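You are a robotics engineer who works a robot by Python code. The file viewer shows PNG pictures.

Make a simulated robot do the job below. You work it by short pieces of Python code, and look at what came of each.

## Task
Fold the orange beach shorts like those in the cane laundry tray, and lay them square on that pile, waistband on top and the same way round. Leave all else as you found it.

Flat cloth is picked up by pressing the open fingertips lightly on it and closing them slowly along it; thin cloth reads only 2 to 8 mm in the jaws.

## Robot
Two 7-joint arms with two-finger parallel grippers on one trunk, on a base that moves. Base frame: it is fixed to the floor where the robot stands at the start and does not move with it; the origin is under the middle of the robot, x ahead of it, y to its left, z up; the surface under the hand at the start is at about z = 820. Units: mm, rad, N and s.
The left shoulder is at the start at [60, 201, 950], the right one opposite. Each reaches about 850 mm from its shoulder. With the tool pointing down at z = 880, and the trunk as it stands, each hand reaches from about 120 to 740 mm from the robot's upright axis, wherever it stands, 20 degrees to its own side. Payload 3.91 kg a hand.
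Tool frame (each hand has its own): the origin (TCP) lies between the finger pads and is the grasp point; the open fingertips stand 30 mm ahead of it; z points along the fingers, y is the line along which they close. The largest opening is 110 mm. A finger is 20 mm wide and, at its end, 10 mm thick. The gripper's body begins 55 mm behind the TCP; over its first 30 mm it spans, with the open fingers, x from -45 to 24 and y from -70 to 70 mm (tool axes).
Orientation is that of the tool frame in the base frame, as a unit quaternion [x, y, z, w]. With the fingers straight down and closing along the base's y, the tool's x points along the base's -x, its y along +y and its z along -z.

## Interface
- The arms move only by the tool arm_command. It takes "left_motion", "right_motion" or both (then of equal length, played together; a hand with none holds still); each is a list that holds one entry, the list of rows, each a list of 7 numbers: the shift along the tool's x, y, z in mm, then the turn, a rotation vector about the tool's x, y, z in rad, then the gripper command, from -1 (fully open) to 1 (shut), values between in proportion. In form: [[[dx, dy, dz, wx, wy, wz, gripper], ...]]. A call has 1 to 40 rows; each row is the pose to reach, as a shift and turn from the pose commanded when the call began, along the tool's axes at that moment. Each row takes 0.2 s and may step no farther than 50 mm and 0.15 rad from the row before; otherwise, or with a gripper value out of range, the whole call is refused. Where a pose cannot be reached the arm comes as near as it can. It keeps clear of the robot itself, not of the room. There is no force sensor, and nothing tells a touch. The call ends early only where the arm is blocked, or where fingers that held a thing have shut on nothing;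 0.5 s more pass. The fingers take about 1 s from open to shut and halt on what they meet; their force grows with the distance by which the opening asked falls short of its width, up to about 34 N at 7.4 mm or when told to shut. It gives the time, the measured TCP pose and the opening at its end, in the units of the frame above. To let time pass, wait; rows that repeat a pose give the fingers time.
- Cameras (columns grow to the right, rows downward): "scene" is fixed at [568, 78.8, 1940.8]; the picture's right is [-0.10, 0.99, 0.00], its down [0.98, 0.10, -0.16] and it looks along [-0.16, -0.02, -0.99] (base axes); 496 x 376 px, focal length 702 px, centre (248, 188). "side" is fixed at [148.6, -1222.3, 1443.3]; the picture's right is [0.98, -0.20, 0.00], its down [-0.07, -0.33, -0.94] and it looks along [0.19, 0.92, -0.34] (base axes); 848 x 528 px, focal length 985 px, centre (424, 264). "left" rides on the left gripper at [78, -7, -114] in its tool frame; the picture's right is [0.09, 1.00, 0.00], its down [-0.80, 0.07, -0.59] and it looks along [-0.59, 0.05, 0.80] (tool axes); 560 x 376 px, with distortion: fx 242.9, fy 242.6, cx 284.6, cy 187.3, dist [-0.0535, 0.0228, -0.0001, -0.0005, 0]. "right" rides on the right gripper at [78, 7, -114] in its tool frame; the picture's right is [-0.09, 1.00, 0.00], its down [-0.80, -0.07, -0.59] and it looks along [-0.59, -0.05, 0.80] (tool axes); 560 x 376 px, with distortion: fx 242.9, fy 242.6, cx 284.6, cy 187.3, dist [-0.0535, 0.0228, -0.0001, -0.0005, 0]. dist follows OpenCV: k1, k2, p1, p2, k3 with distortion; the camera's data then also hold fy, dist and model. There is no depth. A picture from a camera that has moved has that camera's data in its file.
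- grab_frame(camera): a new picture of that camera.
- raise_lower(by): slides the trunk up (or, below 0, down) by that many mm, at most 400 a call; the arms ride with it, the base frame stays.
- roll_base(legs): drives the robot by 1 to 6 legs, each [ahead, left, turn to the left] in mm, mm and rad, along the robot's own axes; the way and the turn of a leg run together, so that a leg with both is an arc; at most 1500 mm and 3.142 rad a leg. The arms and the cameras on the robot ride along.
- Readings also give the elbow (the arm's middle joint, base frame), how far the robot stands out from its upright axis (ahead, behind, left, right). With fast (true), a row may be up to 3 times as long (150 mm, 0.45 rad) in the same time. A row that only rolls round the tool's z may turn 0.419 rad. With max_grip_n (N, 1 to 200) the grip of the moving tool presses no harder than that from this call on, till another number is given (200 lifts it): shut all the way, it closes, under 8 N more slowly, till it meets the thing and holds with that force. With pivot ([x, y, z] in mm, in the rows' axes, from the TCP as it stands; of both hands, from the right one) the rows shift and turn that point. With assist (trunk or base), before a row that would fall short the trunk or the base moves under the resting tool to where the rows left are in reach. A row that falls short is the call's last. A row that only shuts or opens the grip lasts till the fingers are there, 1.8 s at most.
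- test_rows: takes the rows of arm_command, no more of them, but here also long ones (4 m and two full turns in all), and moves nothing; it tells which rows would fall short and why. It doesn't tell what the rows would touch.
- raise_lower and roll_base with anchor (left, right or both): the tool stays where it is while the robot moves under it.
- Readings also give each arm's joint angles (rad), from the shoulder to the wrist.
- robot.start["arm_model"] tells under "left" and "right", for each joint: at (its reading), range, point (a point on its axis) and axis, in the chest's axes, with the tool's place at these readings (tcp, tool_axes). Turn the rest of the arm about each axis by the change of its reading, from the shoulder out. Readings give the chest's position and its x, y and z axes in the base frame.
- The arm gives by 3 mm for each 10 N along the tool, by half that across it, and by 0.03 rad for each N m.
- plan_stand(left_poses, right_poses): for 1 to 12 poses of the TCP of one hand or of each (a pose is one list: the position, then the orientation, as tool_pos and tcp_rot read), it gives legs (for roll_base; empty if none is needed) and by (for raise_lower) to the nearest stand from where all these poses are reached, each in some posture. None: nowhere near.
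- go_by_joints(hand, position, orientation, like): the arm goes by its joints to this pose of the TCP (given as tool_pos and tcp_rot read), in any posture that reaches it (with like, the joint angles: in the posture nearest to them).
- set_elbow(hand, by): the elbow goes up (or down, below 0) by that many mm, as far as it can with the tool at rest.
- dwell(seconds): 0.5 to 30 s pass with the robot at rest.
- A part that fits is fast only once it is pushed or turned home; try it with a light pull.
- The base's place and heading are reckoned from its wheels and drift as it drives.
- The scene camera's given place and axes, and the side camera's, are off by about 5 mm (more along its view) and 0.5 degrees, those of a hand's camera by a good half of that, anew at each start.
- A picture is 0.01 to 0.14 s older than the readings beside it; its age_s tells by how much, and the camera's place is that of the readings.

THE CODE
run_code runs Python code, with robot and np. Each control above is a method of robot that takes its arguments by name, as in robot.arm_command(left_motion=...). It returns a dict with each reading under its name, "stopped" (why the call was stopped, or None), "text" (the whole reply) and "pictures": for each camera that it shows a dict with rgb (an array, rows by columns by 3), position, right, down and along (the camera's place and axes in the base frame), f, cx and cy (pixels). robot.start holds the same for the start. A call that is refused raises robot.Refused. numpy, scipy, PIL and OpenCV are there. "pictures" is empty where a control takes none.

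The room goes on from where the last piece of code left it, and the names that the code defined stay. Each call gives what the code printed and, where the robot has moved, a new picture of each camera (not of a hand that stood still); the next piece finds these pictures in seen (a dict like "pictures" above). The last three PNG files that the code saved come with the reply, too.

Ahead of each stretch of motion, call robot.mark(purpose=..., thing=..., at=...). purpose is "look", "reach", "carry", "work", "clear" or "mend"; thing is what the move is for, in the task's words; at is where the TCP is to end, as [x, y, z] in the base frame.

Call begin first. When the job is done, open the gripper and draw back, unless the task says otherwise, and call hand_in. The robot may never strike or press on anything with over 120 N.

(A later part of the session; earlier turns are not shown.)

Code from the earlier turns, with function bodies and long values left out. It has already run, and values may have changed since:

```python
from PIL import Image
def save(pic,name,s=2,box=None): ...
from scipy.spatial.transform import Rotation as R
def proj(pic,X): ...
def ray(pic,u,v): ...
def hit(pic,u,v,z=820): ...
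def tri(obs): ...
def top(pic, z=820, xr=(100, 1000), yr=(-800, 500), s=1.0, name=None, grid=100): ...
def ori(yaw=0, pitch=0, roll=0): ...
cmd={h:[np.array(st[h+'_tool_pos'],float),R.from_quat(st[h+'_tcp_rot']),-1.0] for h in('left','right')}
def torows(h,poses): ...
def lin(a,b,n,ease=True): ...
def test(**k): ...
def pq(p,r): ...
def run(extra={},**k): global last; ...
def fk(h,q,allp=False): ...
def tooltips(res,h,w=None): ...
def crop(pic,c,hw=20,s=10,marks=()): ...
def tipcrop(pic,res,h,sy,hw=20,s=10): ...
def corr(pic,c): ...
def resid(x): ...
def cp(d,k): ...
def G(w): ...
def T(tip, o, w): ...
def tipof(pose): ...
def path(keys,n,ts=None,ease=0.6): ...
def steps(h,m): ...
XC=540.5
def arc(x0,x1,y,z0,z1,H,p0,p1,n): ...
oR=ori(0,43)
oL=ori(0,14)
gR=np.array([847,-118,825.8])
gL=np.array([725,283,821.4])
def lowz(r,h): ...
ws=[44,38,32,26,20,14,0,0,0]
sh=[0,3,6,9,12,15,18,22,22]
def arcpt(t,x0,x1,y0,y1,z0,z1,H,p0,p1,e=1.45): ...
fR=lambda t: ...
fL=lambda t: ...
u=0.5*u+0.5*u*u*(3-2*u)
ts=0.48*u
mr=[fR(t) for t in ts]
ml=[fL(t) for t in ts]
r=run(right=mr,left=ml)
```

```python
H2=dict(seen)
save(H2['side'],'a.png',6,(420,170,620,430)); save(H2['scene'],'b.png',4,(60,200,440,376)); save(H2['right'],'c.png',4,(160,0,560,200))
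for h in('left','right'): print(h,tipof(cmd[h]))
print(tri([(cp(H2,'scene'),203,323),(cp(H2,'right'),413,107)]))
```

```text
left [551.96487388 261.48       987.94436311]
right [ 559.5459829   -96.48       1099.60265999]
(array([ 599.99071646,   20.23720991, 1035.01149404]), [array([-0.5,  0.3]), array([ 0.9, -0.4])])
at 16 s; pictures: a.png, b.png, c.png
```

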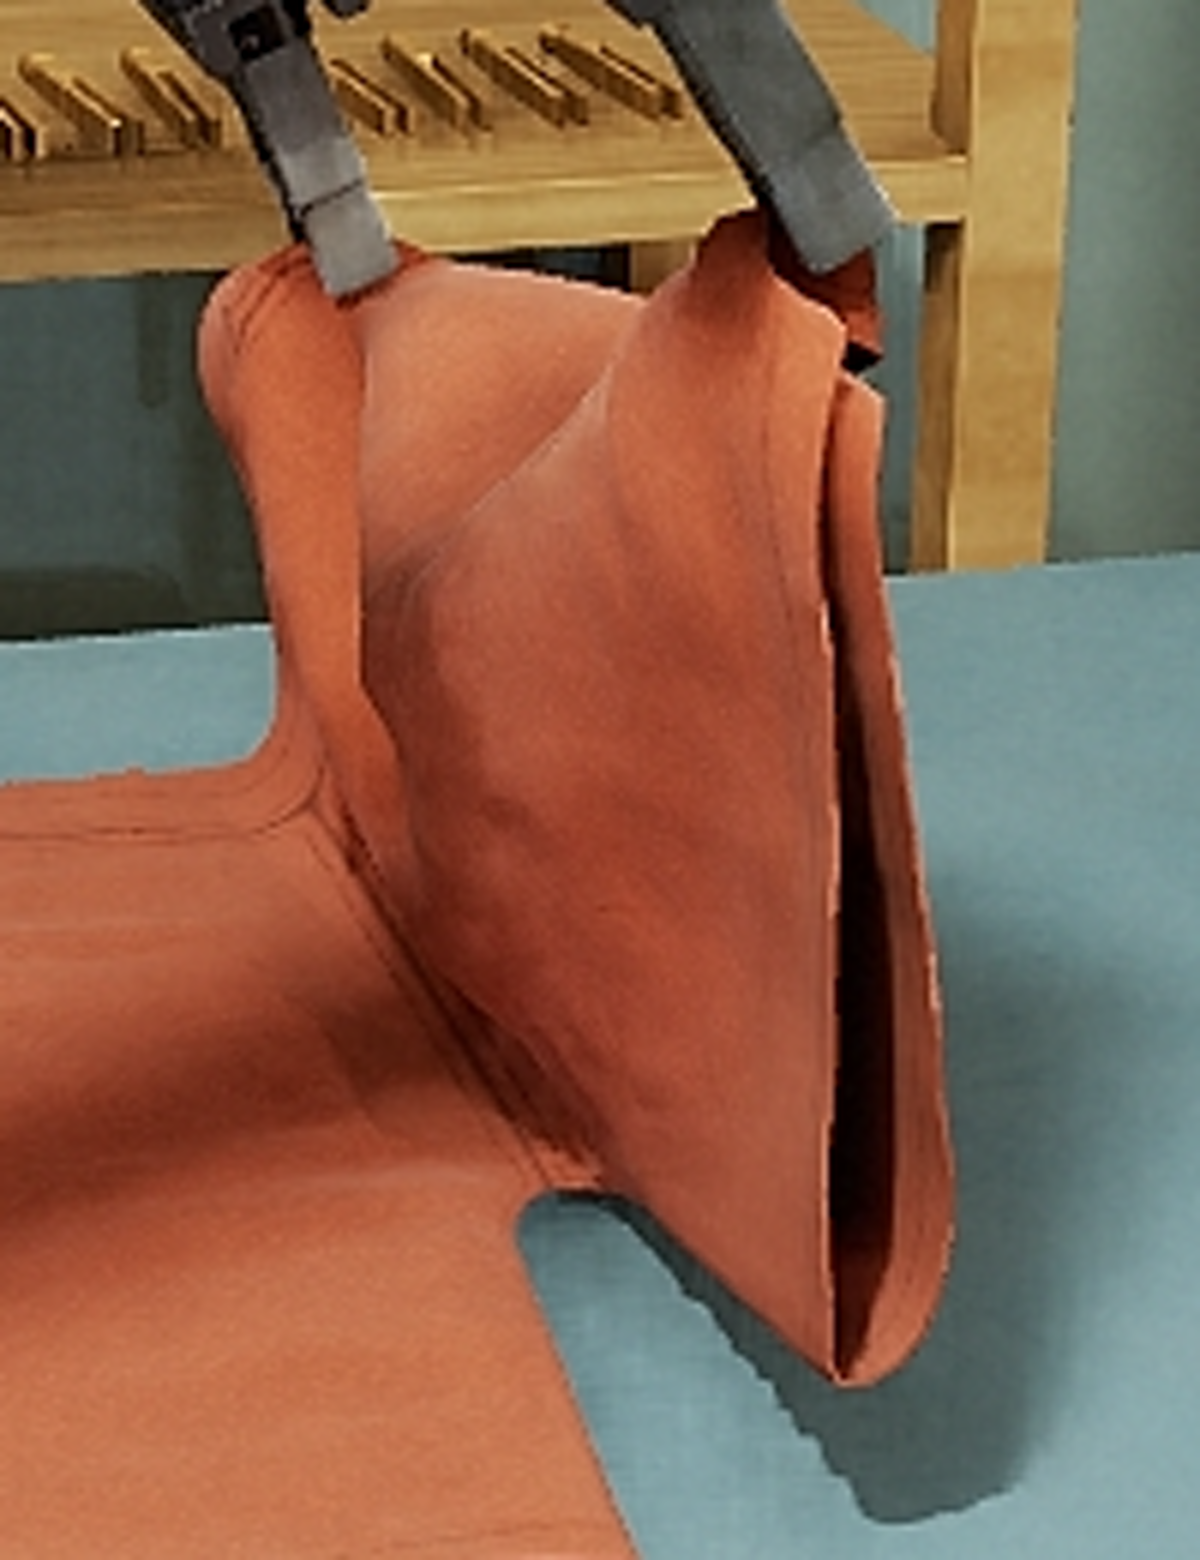

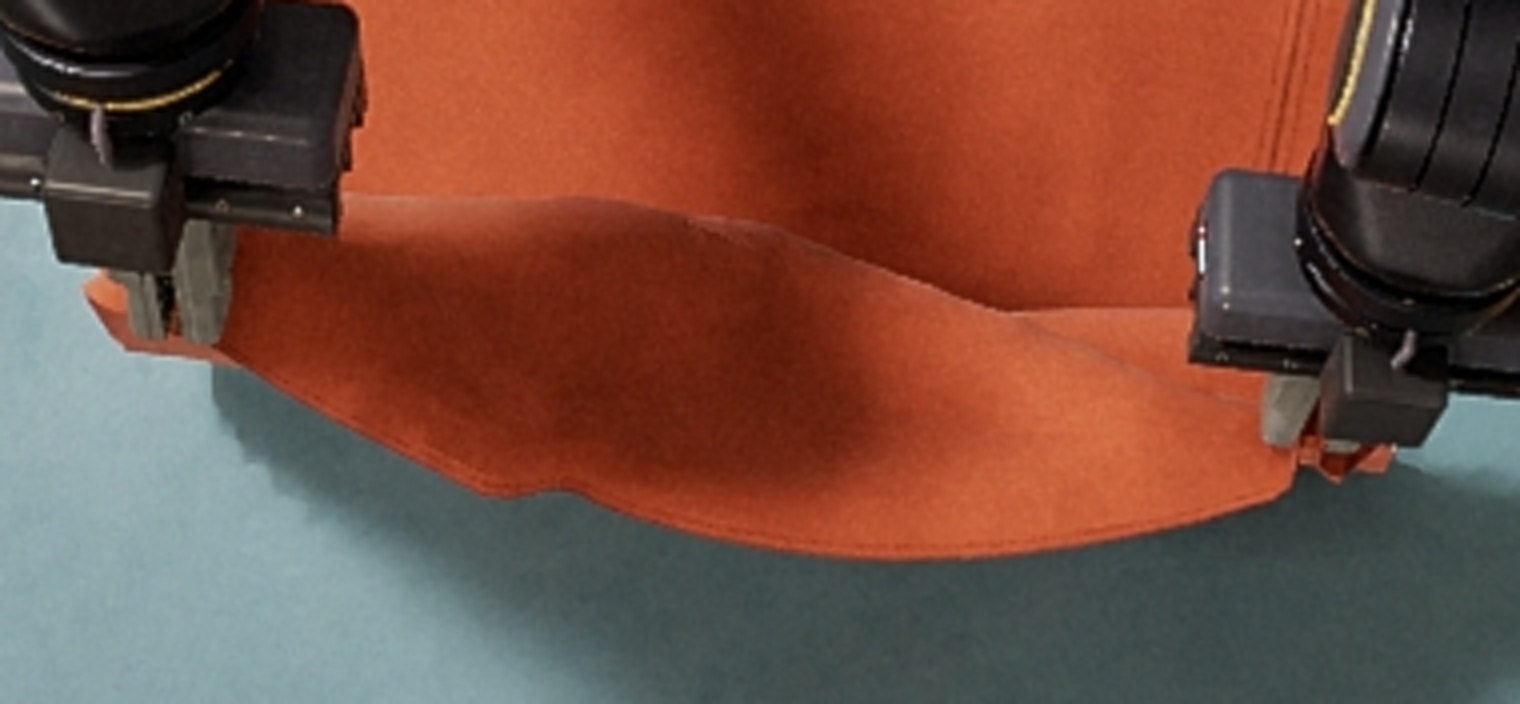

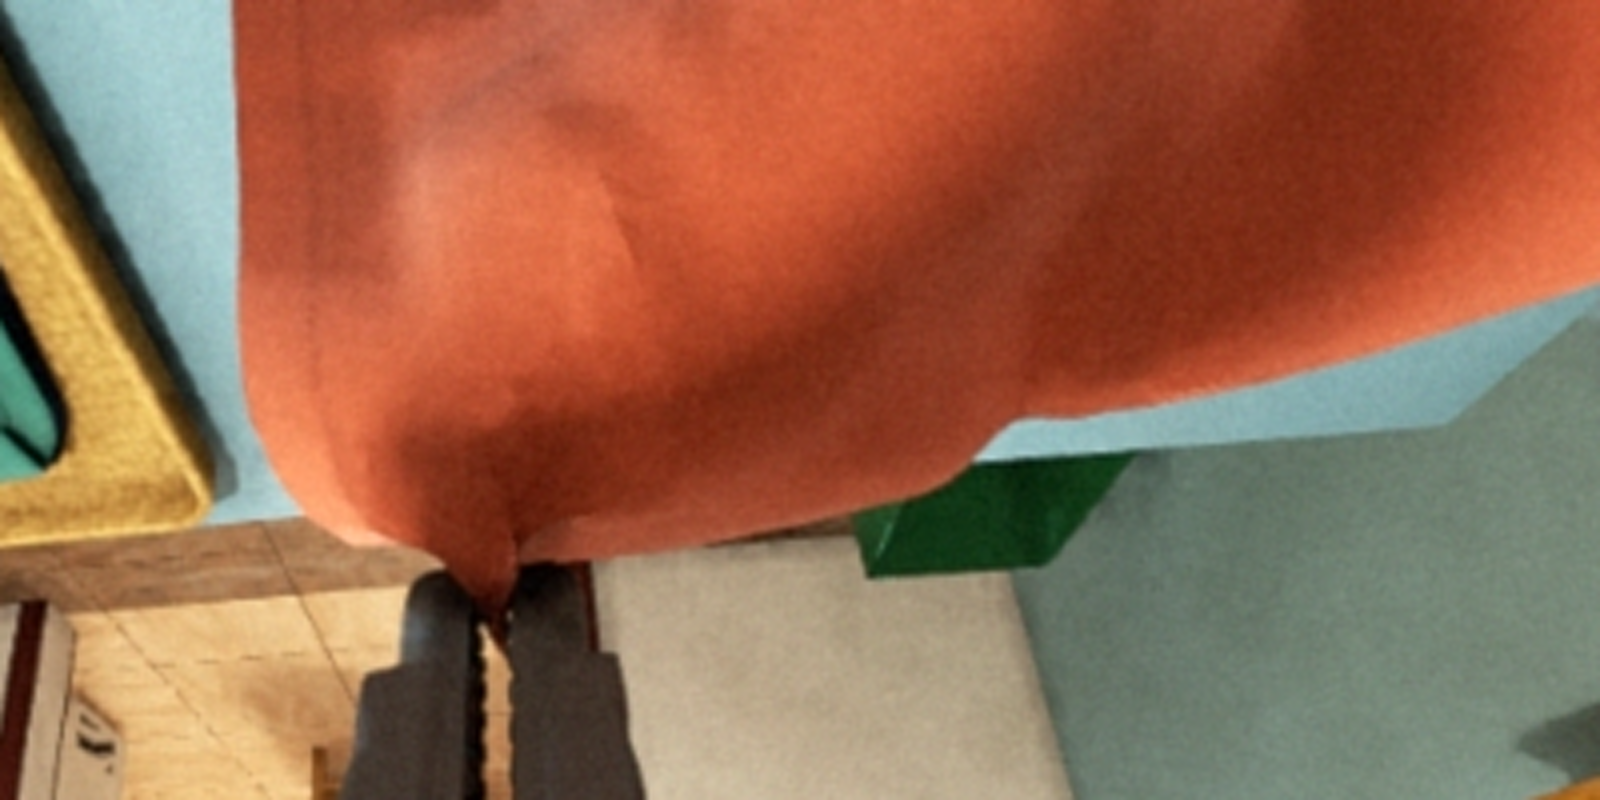

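```python
def arc2(t,start,end,p0,p1,e=1.55):
    th=np.pi/2*t; c,s=np.cos(th),np.sin(th); k=(c**e+s**e)**(-1/e) if 0<t<1 else 1
    return T([start[0]+(end[0]-start[0])*k*s,start[1]+(end[1]-start[1])*t,end[2]+(start[2]-end[2])*k*c],ori(0,p0+(p1-p0)*t),0)
sR=tipof(cmd['right']); sL=tipof(cmd['left'])
u=np.arange(1,17)/16; u=0.5*u+0.5*u*u*(3-2*u)
for pr,pl in((30,45),(27,42),(24,38)):
    mr=[arc2(t,sR,[285,-98,862],31,pr) for t in u]; ml=[arc2(t,sL,[405,263,860],22.64,pl) for t in u]
    tt=test(right=mr,left=ml); print(pr,pl,tt)
    if tt.startswith('every'): break
print(steps('right',mr),steps('left',ml))
if tt.startswith('every'):
    robot.mark(purpose='work',thing='orange beach shorts: fold far leg over near leg',at=list(map(float,mr[-1][0])))
    r=run(right=mr,left=ml)
```

```text
30 45 every row is in reach
(np.float64(28.5), 0.001) (np.float64(16.2), 0.03)
right pos [269.5, -97.9, 889.2] err [-0.5  0.1  1.2] rot err [ 0.001 -0.    -0.002] w 4.4 elbow [64.0, -312.0, 1270.0] q [-0.96, 0.019, -0.049, 2.559, -0.995, 0.757, 1.634]
left pos [383.2, 262.4, 881.8] err [-0.6 -0.6  0.6] rot err [ 0.003 -0.    -0.001] w 10.1 elbow [47.0, 317.0, 1268.0] q [0.012, -0.04, -0.154, 2.512, -2.494, 0.213, 2.129]
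t 21.9 stopped None chest [0.7, 0.3, 950.2]
at 22 s; pictures: scene, right, left, side
```

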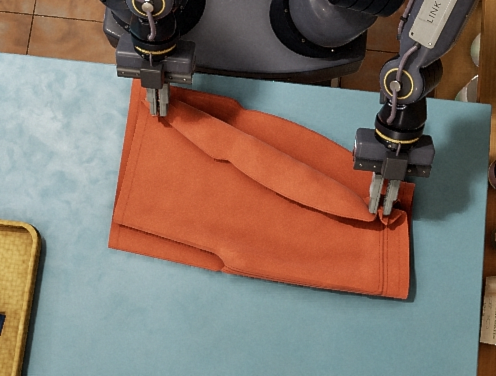

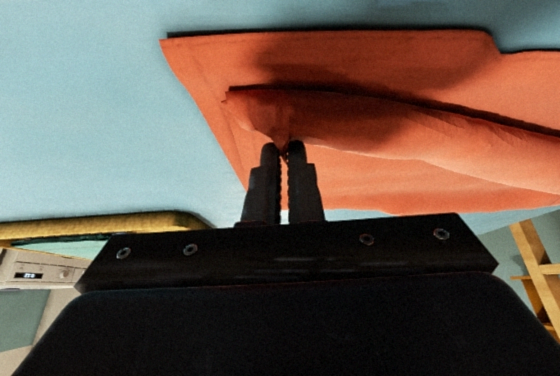

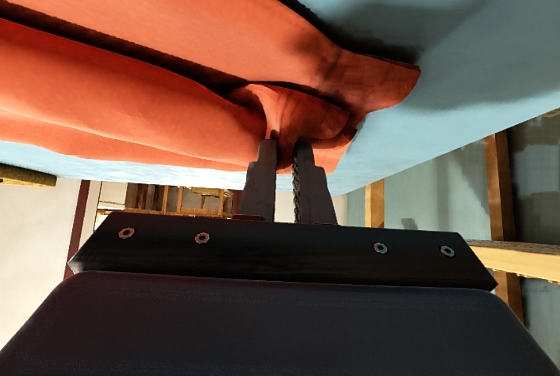

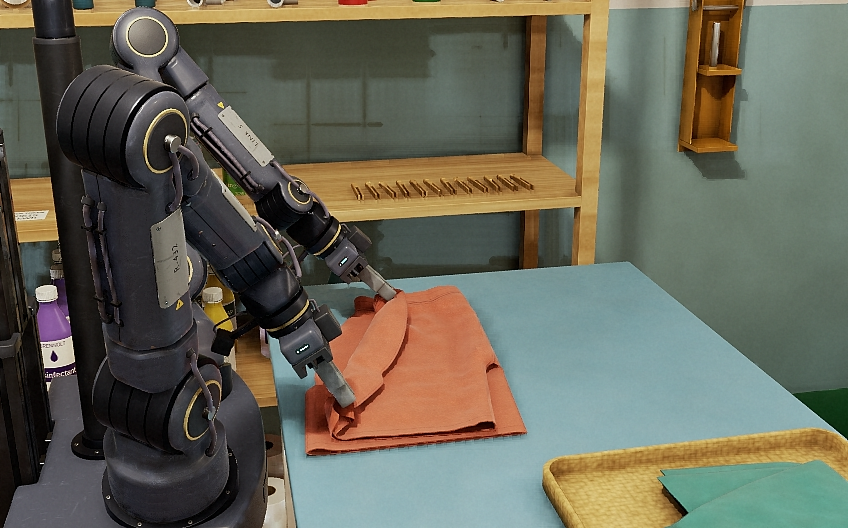

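```python
H3=dict(seen)
top(cp(H3,'scene'),z=830,xr=(180,620),yr=(-230,400),s=2.5,name='a.png',grid=50)
save(H3['side'],'b.png',6,(290,260,550,470)); save(H3['left'],'c.png',4,(100,0,460,210))
```

```text
at 22 s; pictures: a.png, b.png, c.png
```

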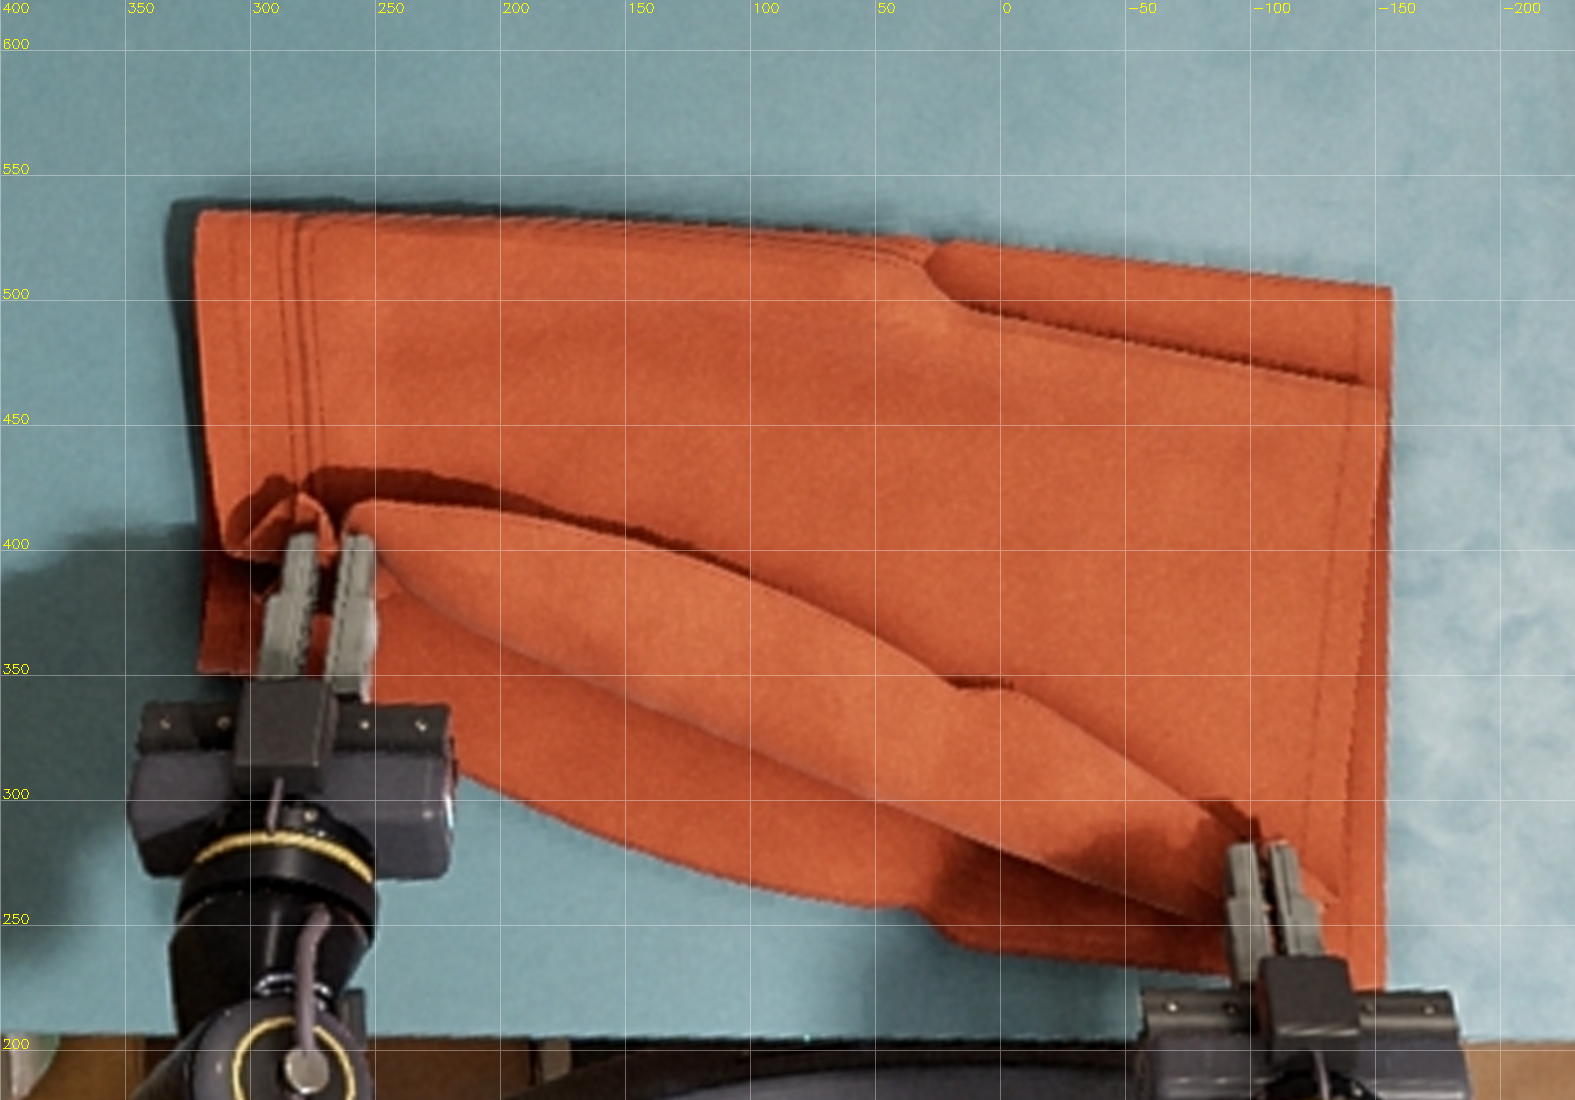

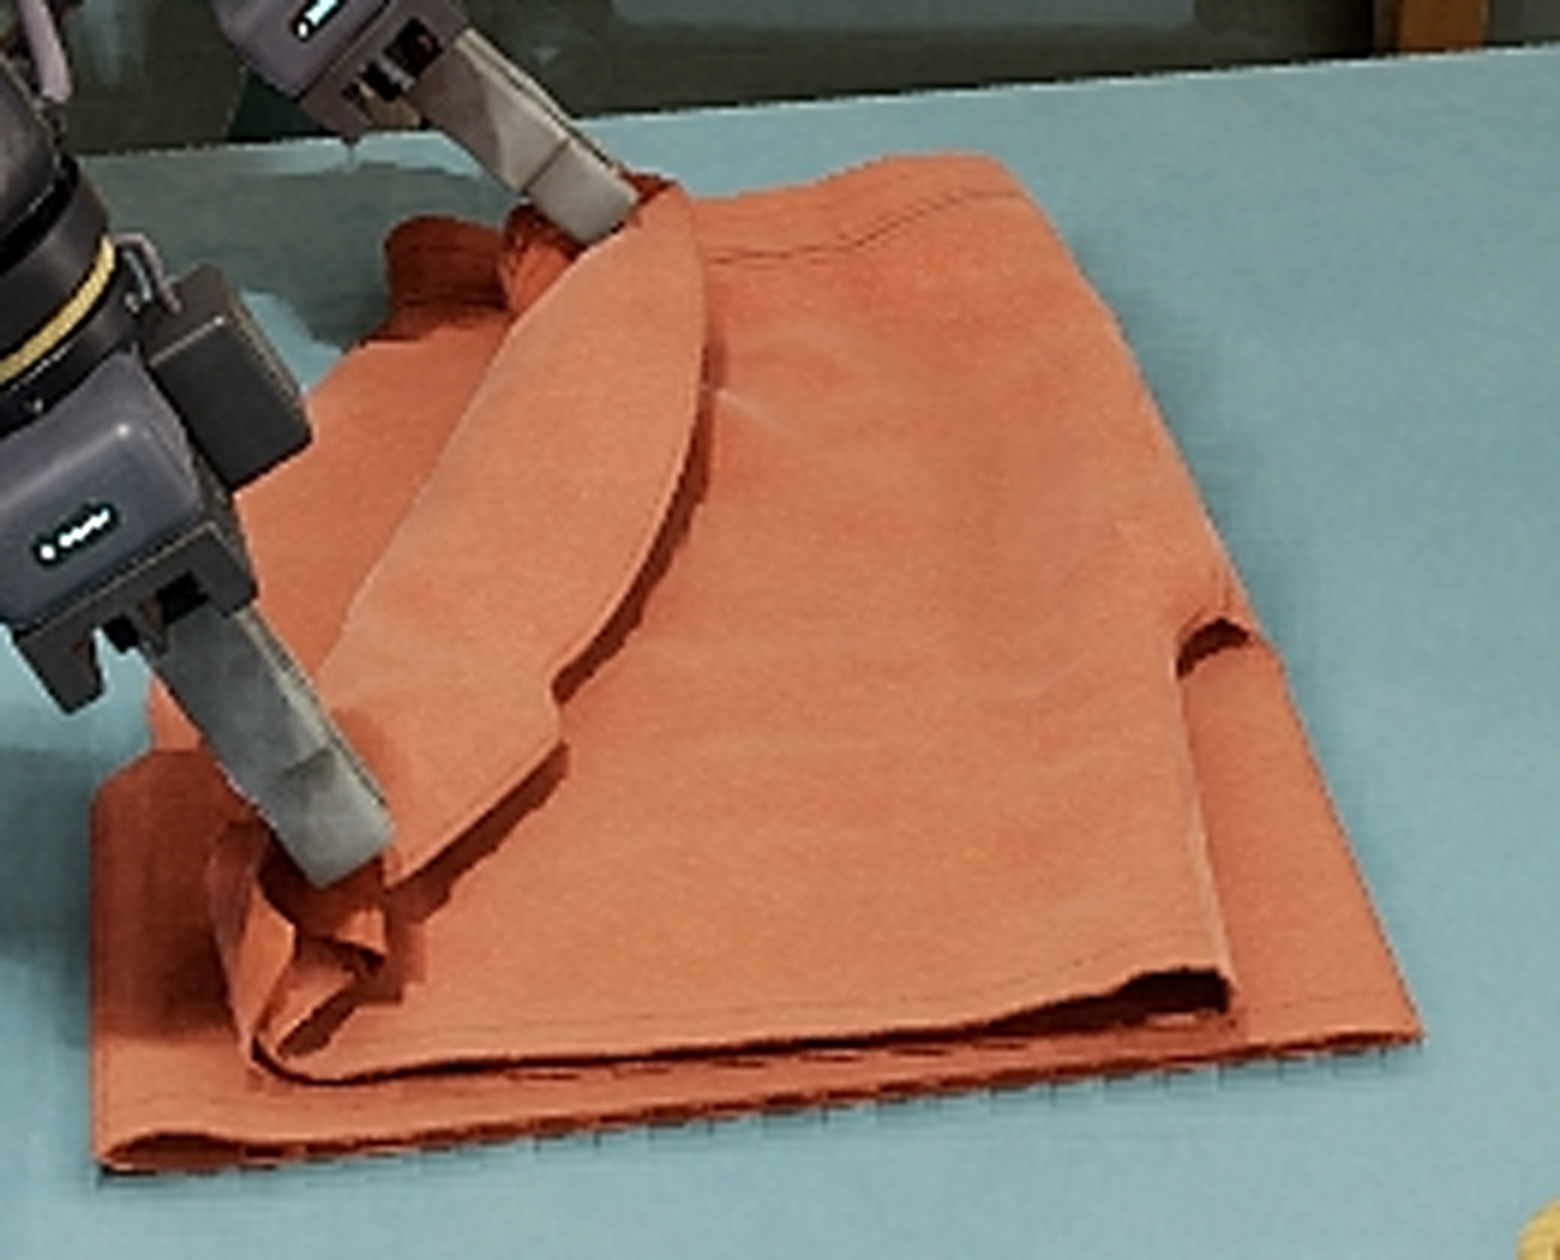

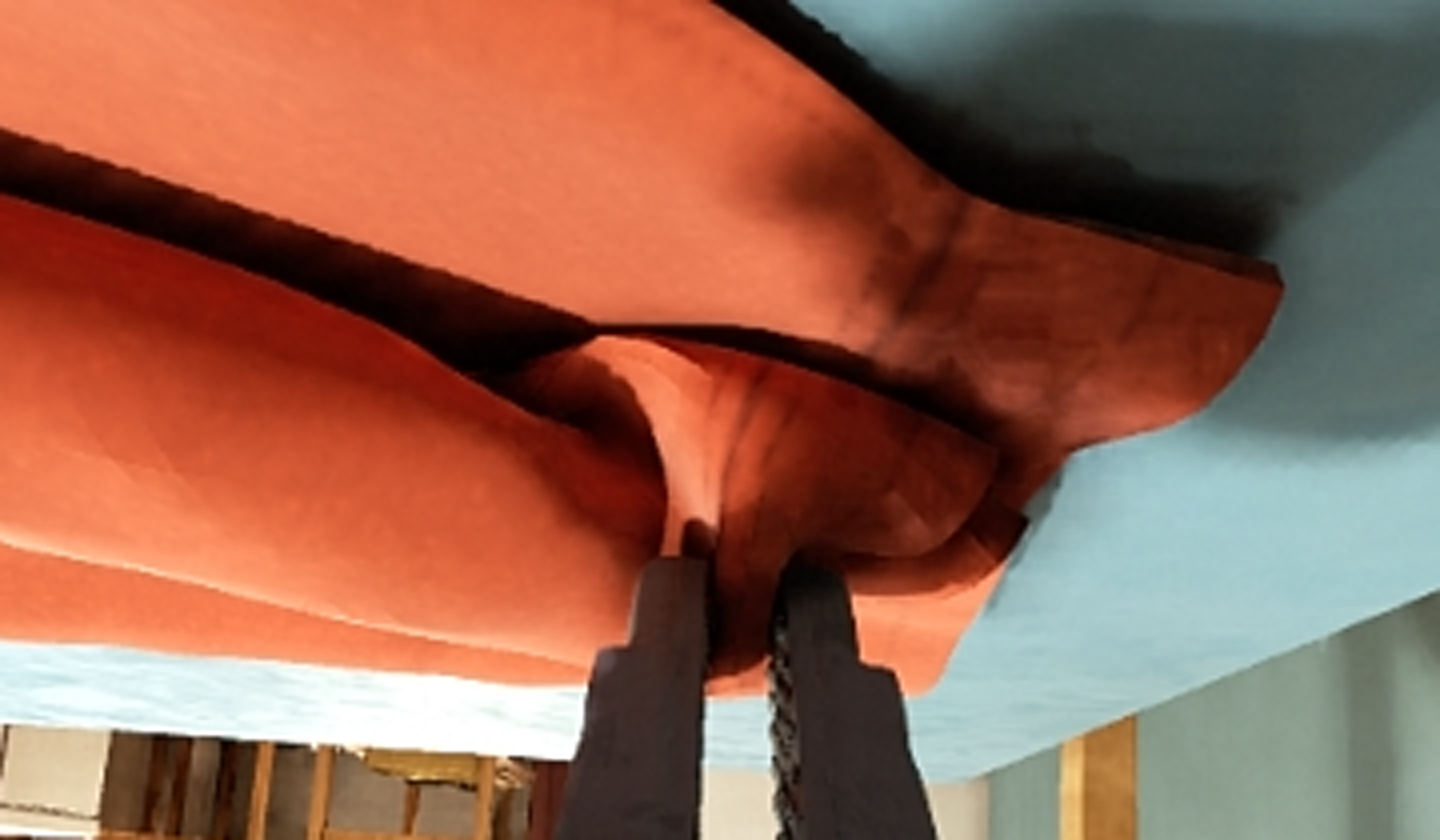

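```python
eR=T([325,-101,860],ori(0,38),0); eL=T([418,263,858],ori(0,45),0)
aR=T([505,-99,1045],ori(0,40),0); aL=T([510,263,962],ori(0,36),0)
robot.mark(purpose='mend',thing='orange beach shorts: lay the upper leg square on the lower',at=list(map(float,eR[0])))
mr=path([cmd['right'],aR],11,ease=0.8)+path([aR,eR],14,ease=0.8)
ml=path([cmd['left'],aL],11,ease=0.8)+path([aL,eL],14,ease=0.8)
tt=test(right=mr,left=ml); print(tt,steps('right',mr),steps('left',ml))
if tt.startswith('every'): r=run(right=mr,left=ml)
def g(k): return robot.grab_frame(camera=k)['pictures'][k]
H4={k:g(k) for k in('scene','side')}
top(cp(H4,'scene'),z=830,xr=(180,620),yr=(-230,400),s=2.5,name='a.png',grid=50)
save(H4['side'],'b.png',6,(290,260,550,470))
```

```text
every row is in reach (np.float64(35.7), 0.022) (np.float64(19.2), 0.02)
right pos [306.5, -101.4, 884.6] err [-0.  -0.4  1. ] rot err [ 0.006 -0.001  0.   ] w 4.4 elbow [82.0, -291.0, 1276.0] q [-0.888, 0.105, -0.08, 2.578, -1.379, 0.688, 1.906]
left pos [395.6, 262.8, 880.1] err [-1.2 -0.2  0.9] rot err [0.    0.001 0.004] w 10.1 elbow [61.0, 317.0, 1268.0] q [0.075, 0.003, -0.087, 2.478, -2.517, 0.218, 2.166]
t 27.9 stopped None chest [0.7, 0.3, 950.2]
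at 28 s; pictures: scene, right, left, side, a.png, b.png
```

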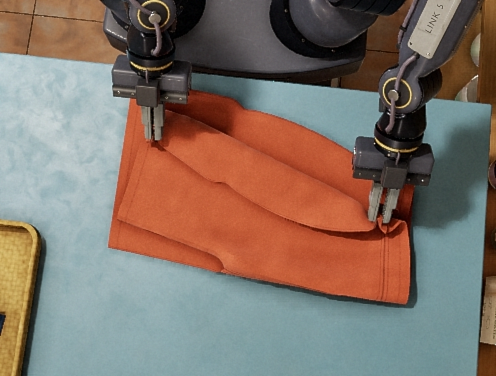

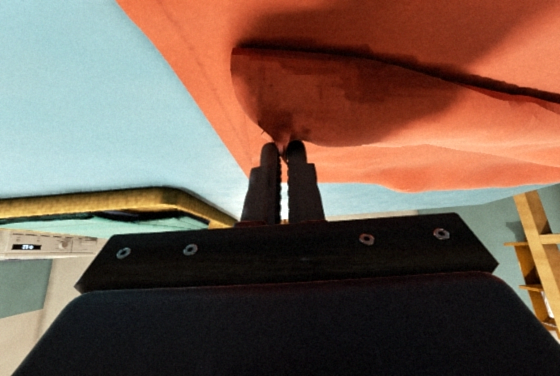

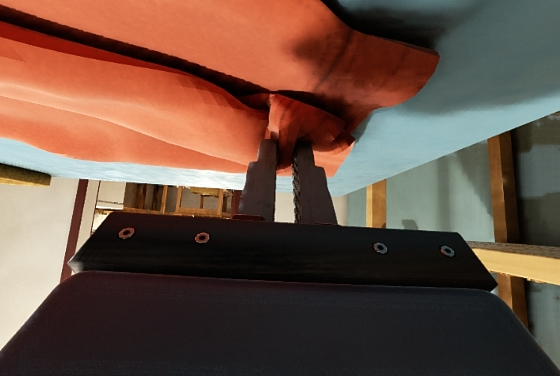

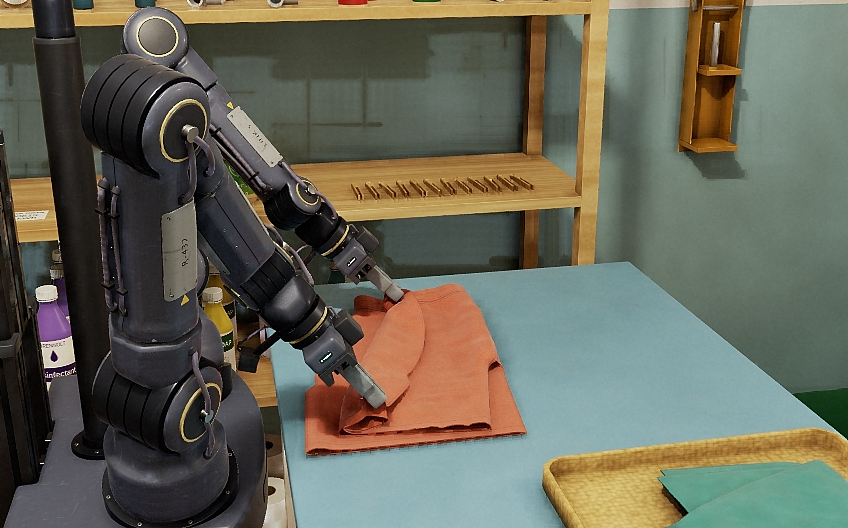

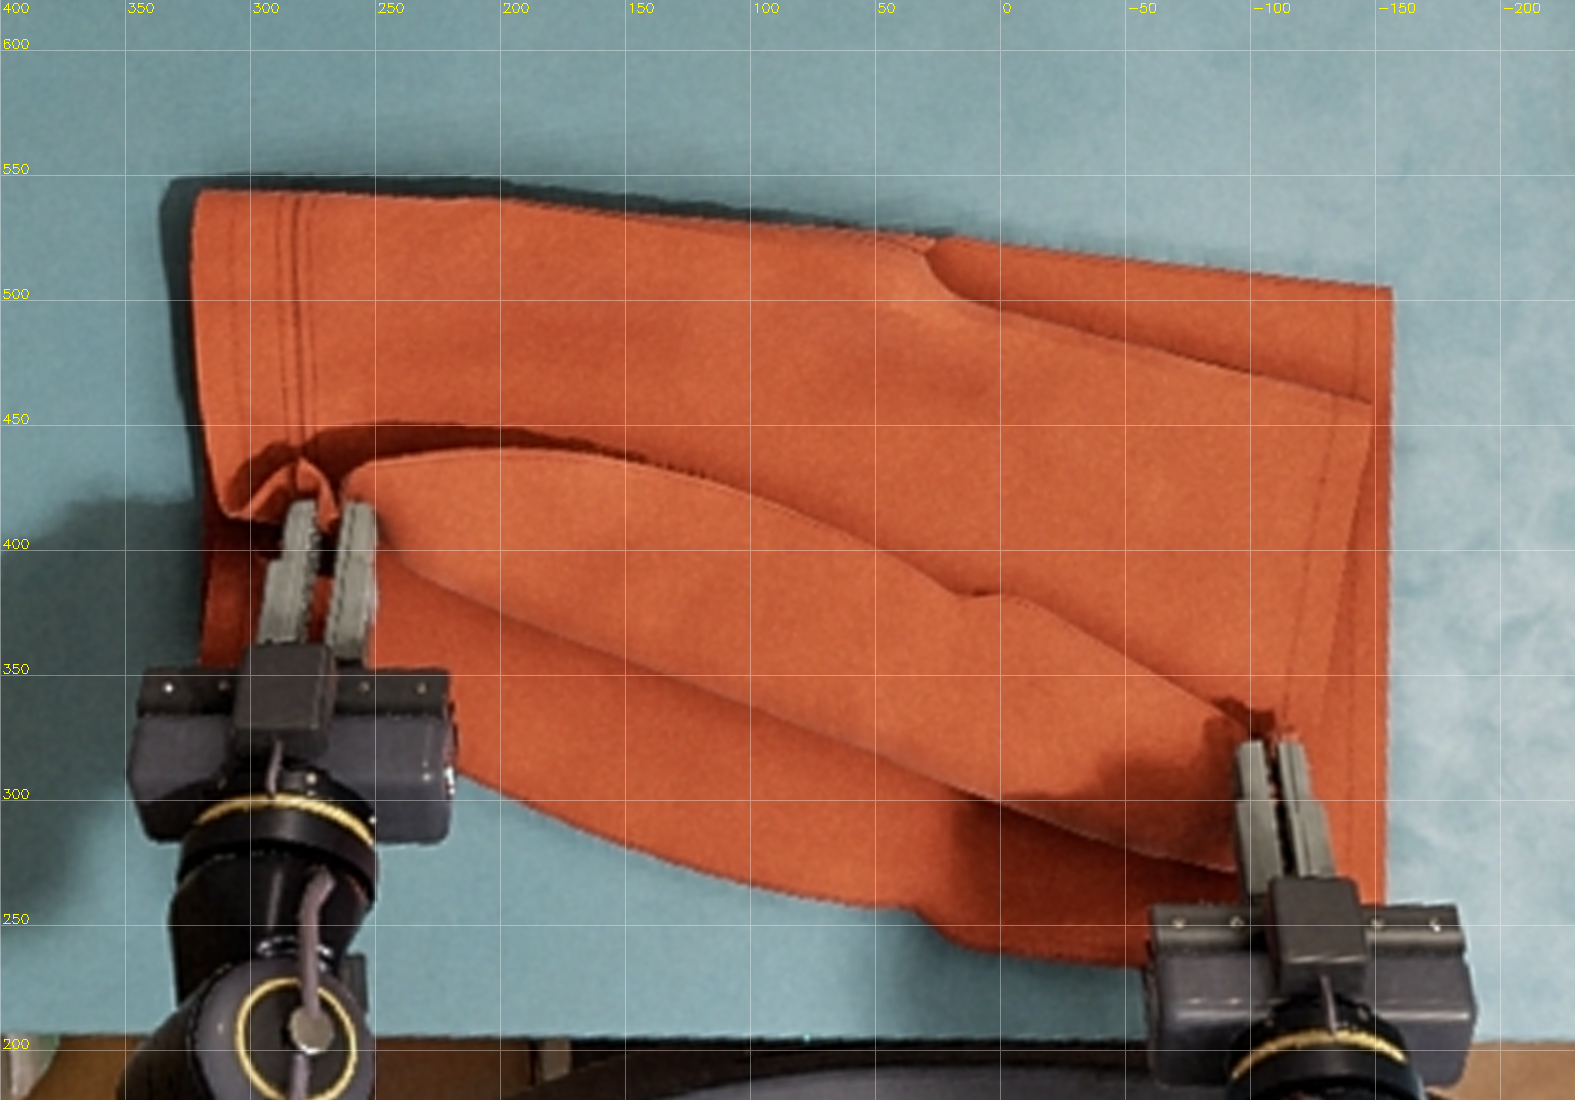

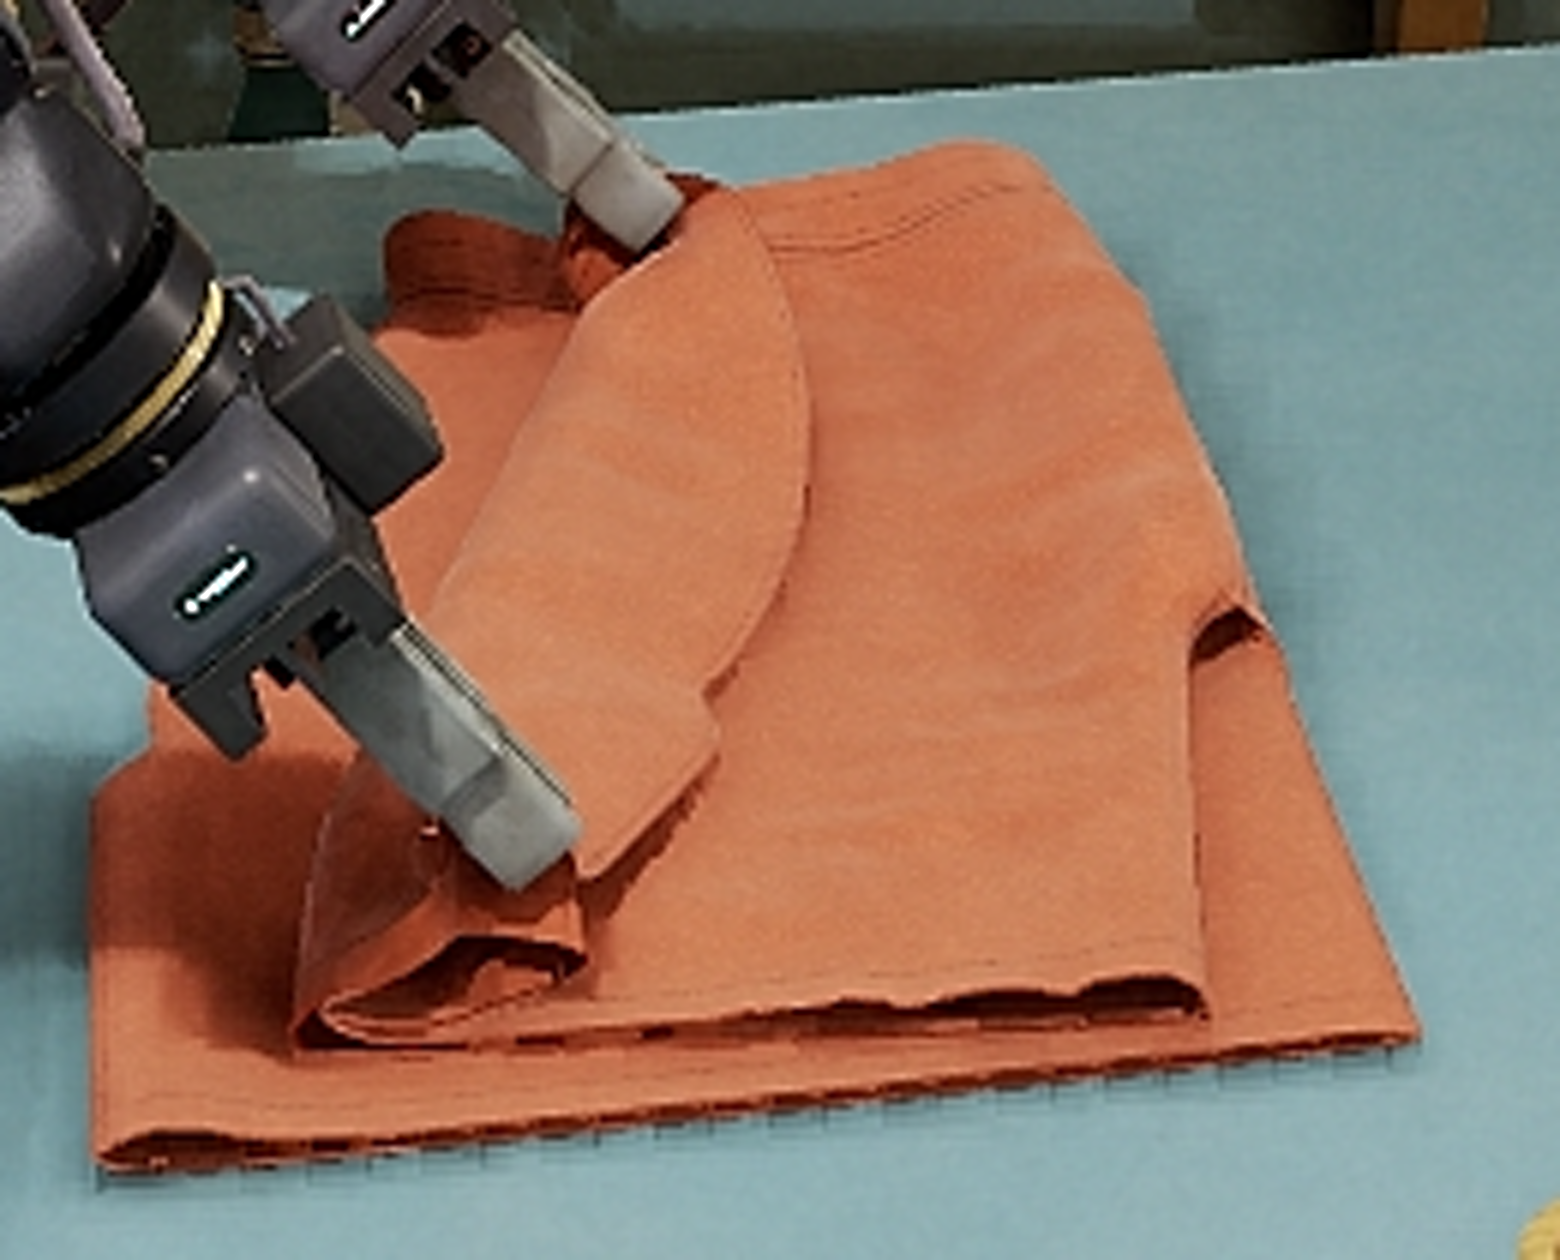

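```python
aR=T([525,-105,1100],ori(0,40),0); aL=T([528,265,980],ori(0,36),0)
robot.mark(purpose='mend',thing='orange beach shorts: lay the upper leg square on the lower',at=list(map(float,aR[0])))
mr=path([cmd['right'],aR],13,ease=0.9); ml=path([cmd['left'],aL],13,ease=0.9)
tt=test(right=mr,left=ml); print(tt,steps('right',mr),steps('left',ml))
if tt.startswith('every'): r=run(right=mr,left=ml)
H5={k:g(k) for k in('scene','side')}
save(H5['side'],'b.png',6,(400,170,620,450))
```

```text
every row is in reach (np.float64(34.7), 0.004) (np.float64(18.8), 0.017)
right pos [504.4, -106.0, 1123.3] err [-1.3 -1.   0.3] rot err [0.003 0.002 0.003] w 4.4 elbow [106.0, -272.0, 1278.0] q [-0.785, 0.194, -0.25, 1.555, -0.661, 1.0, 0.674]
left pos [509.4, 264.8, 1004.5] err [-1.  -0.2  0.2] rot err [-0.004 -0.004 -0.001] w 10.1 elbow [94.0, 316.0, 1267.0] q [-0.012, 0.101, 0.038, 1.824, -0.539, 0.635, 0.276]
t 31.7 stopped None chest [1.3, 0.3, 950.6]
at 32 s; pictures: scene, right, left, side, b.png
```

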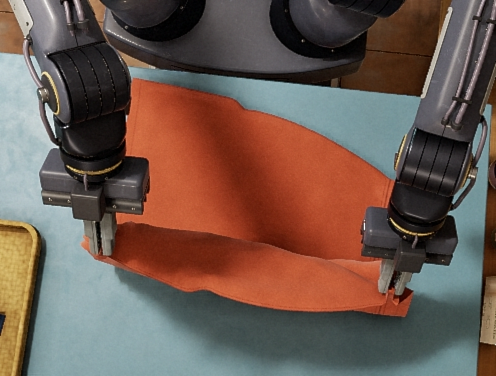

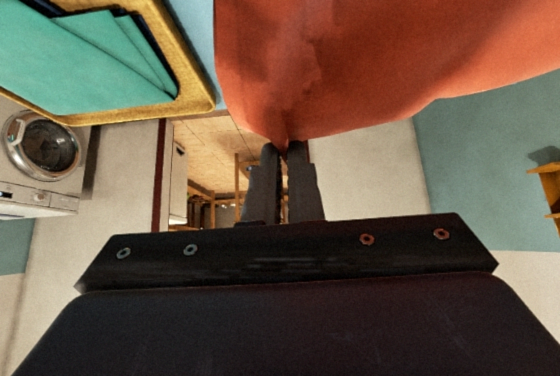

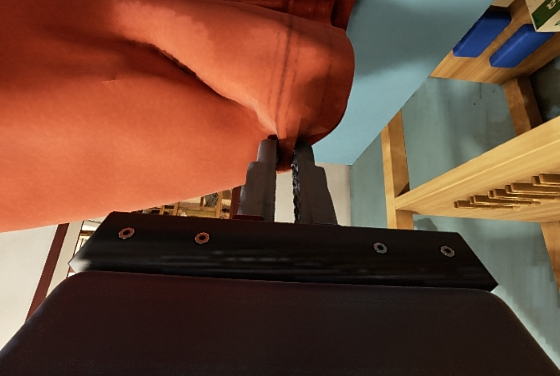

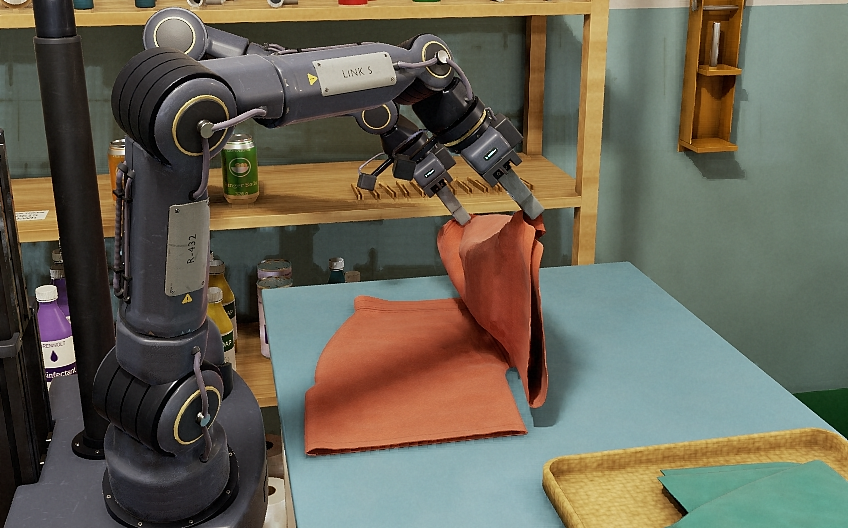

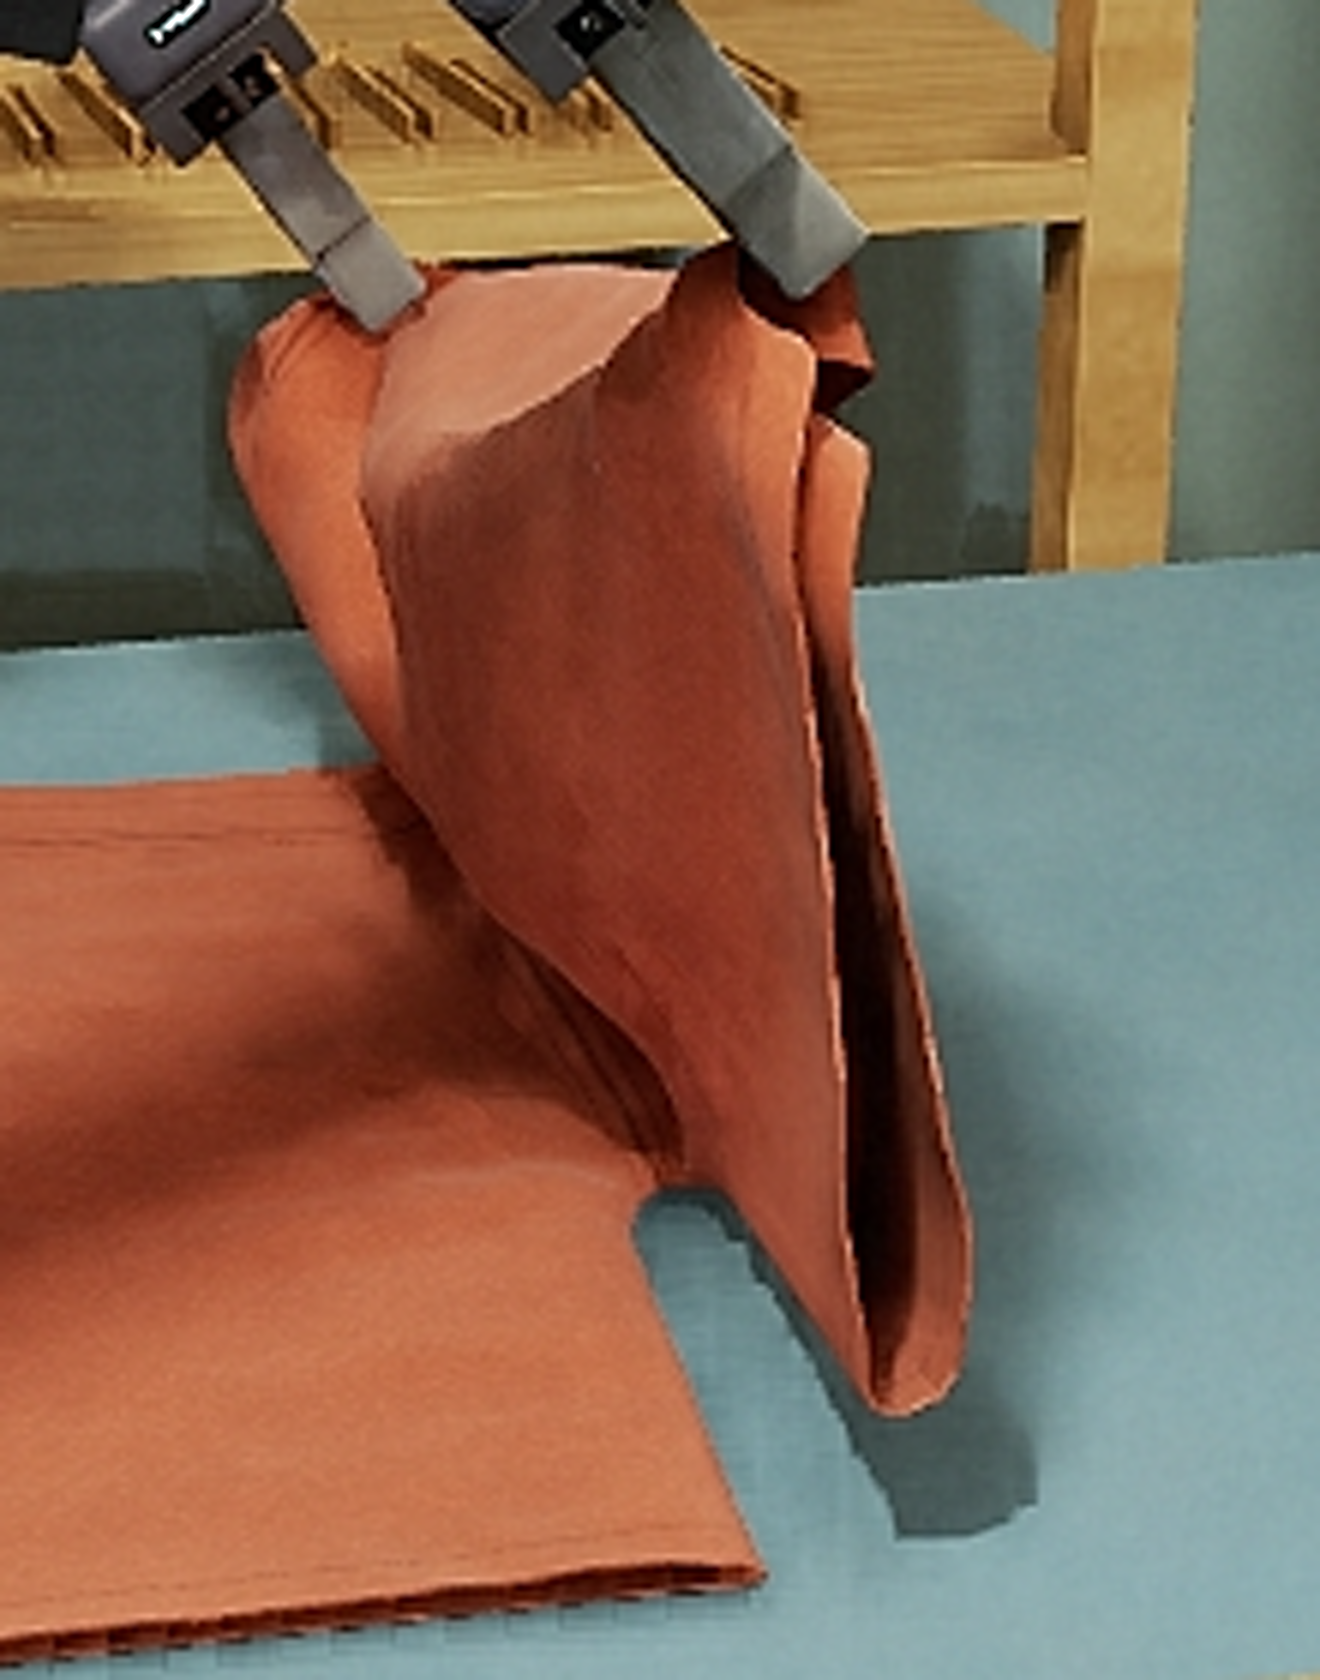

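```python
H5=dict(seen); s2=g('side')
def hity(pic,u,v,y):
    d=ray(pic,u,v); t=(y-pic['position'][1])/d[1]; return pic['position']+t*d
Image.fromarray(np.hstack([crop(H5['side'],(535,405),40,10),crop(s2,(535,405),40,10)])).save('a.png')
for y in(-130,-145,-160): print(hity(cp(H5,'side'),532,405,y))
save(H5['scene'],'b.png',4,(60,180,440,376))
```

```text
[ 519.72629384 -130.          847.70903635]
[ 514.63450941 -145.          855.93735439]
[ 509.54272499 -160.          864.16567244]
at 34 s; pictures: a.png, b.png
```

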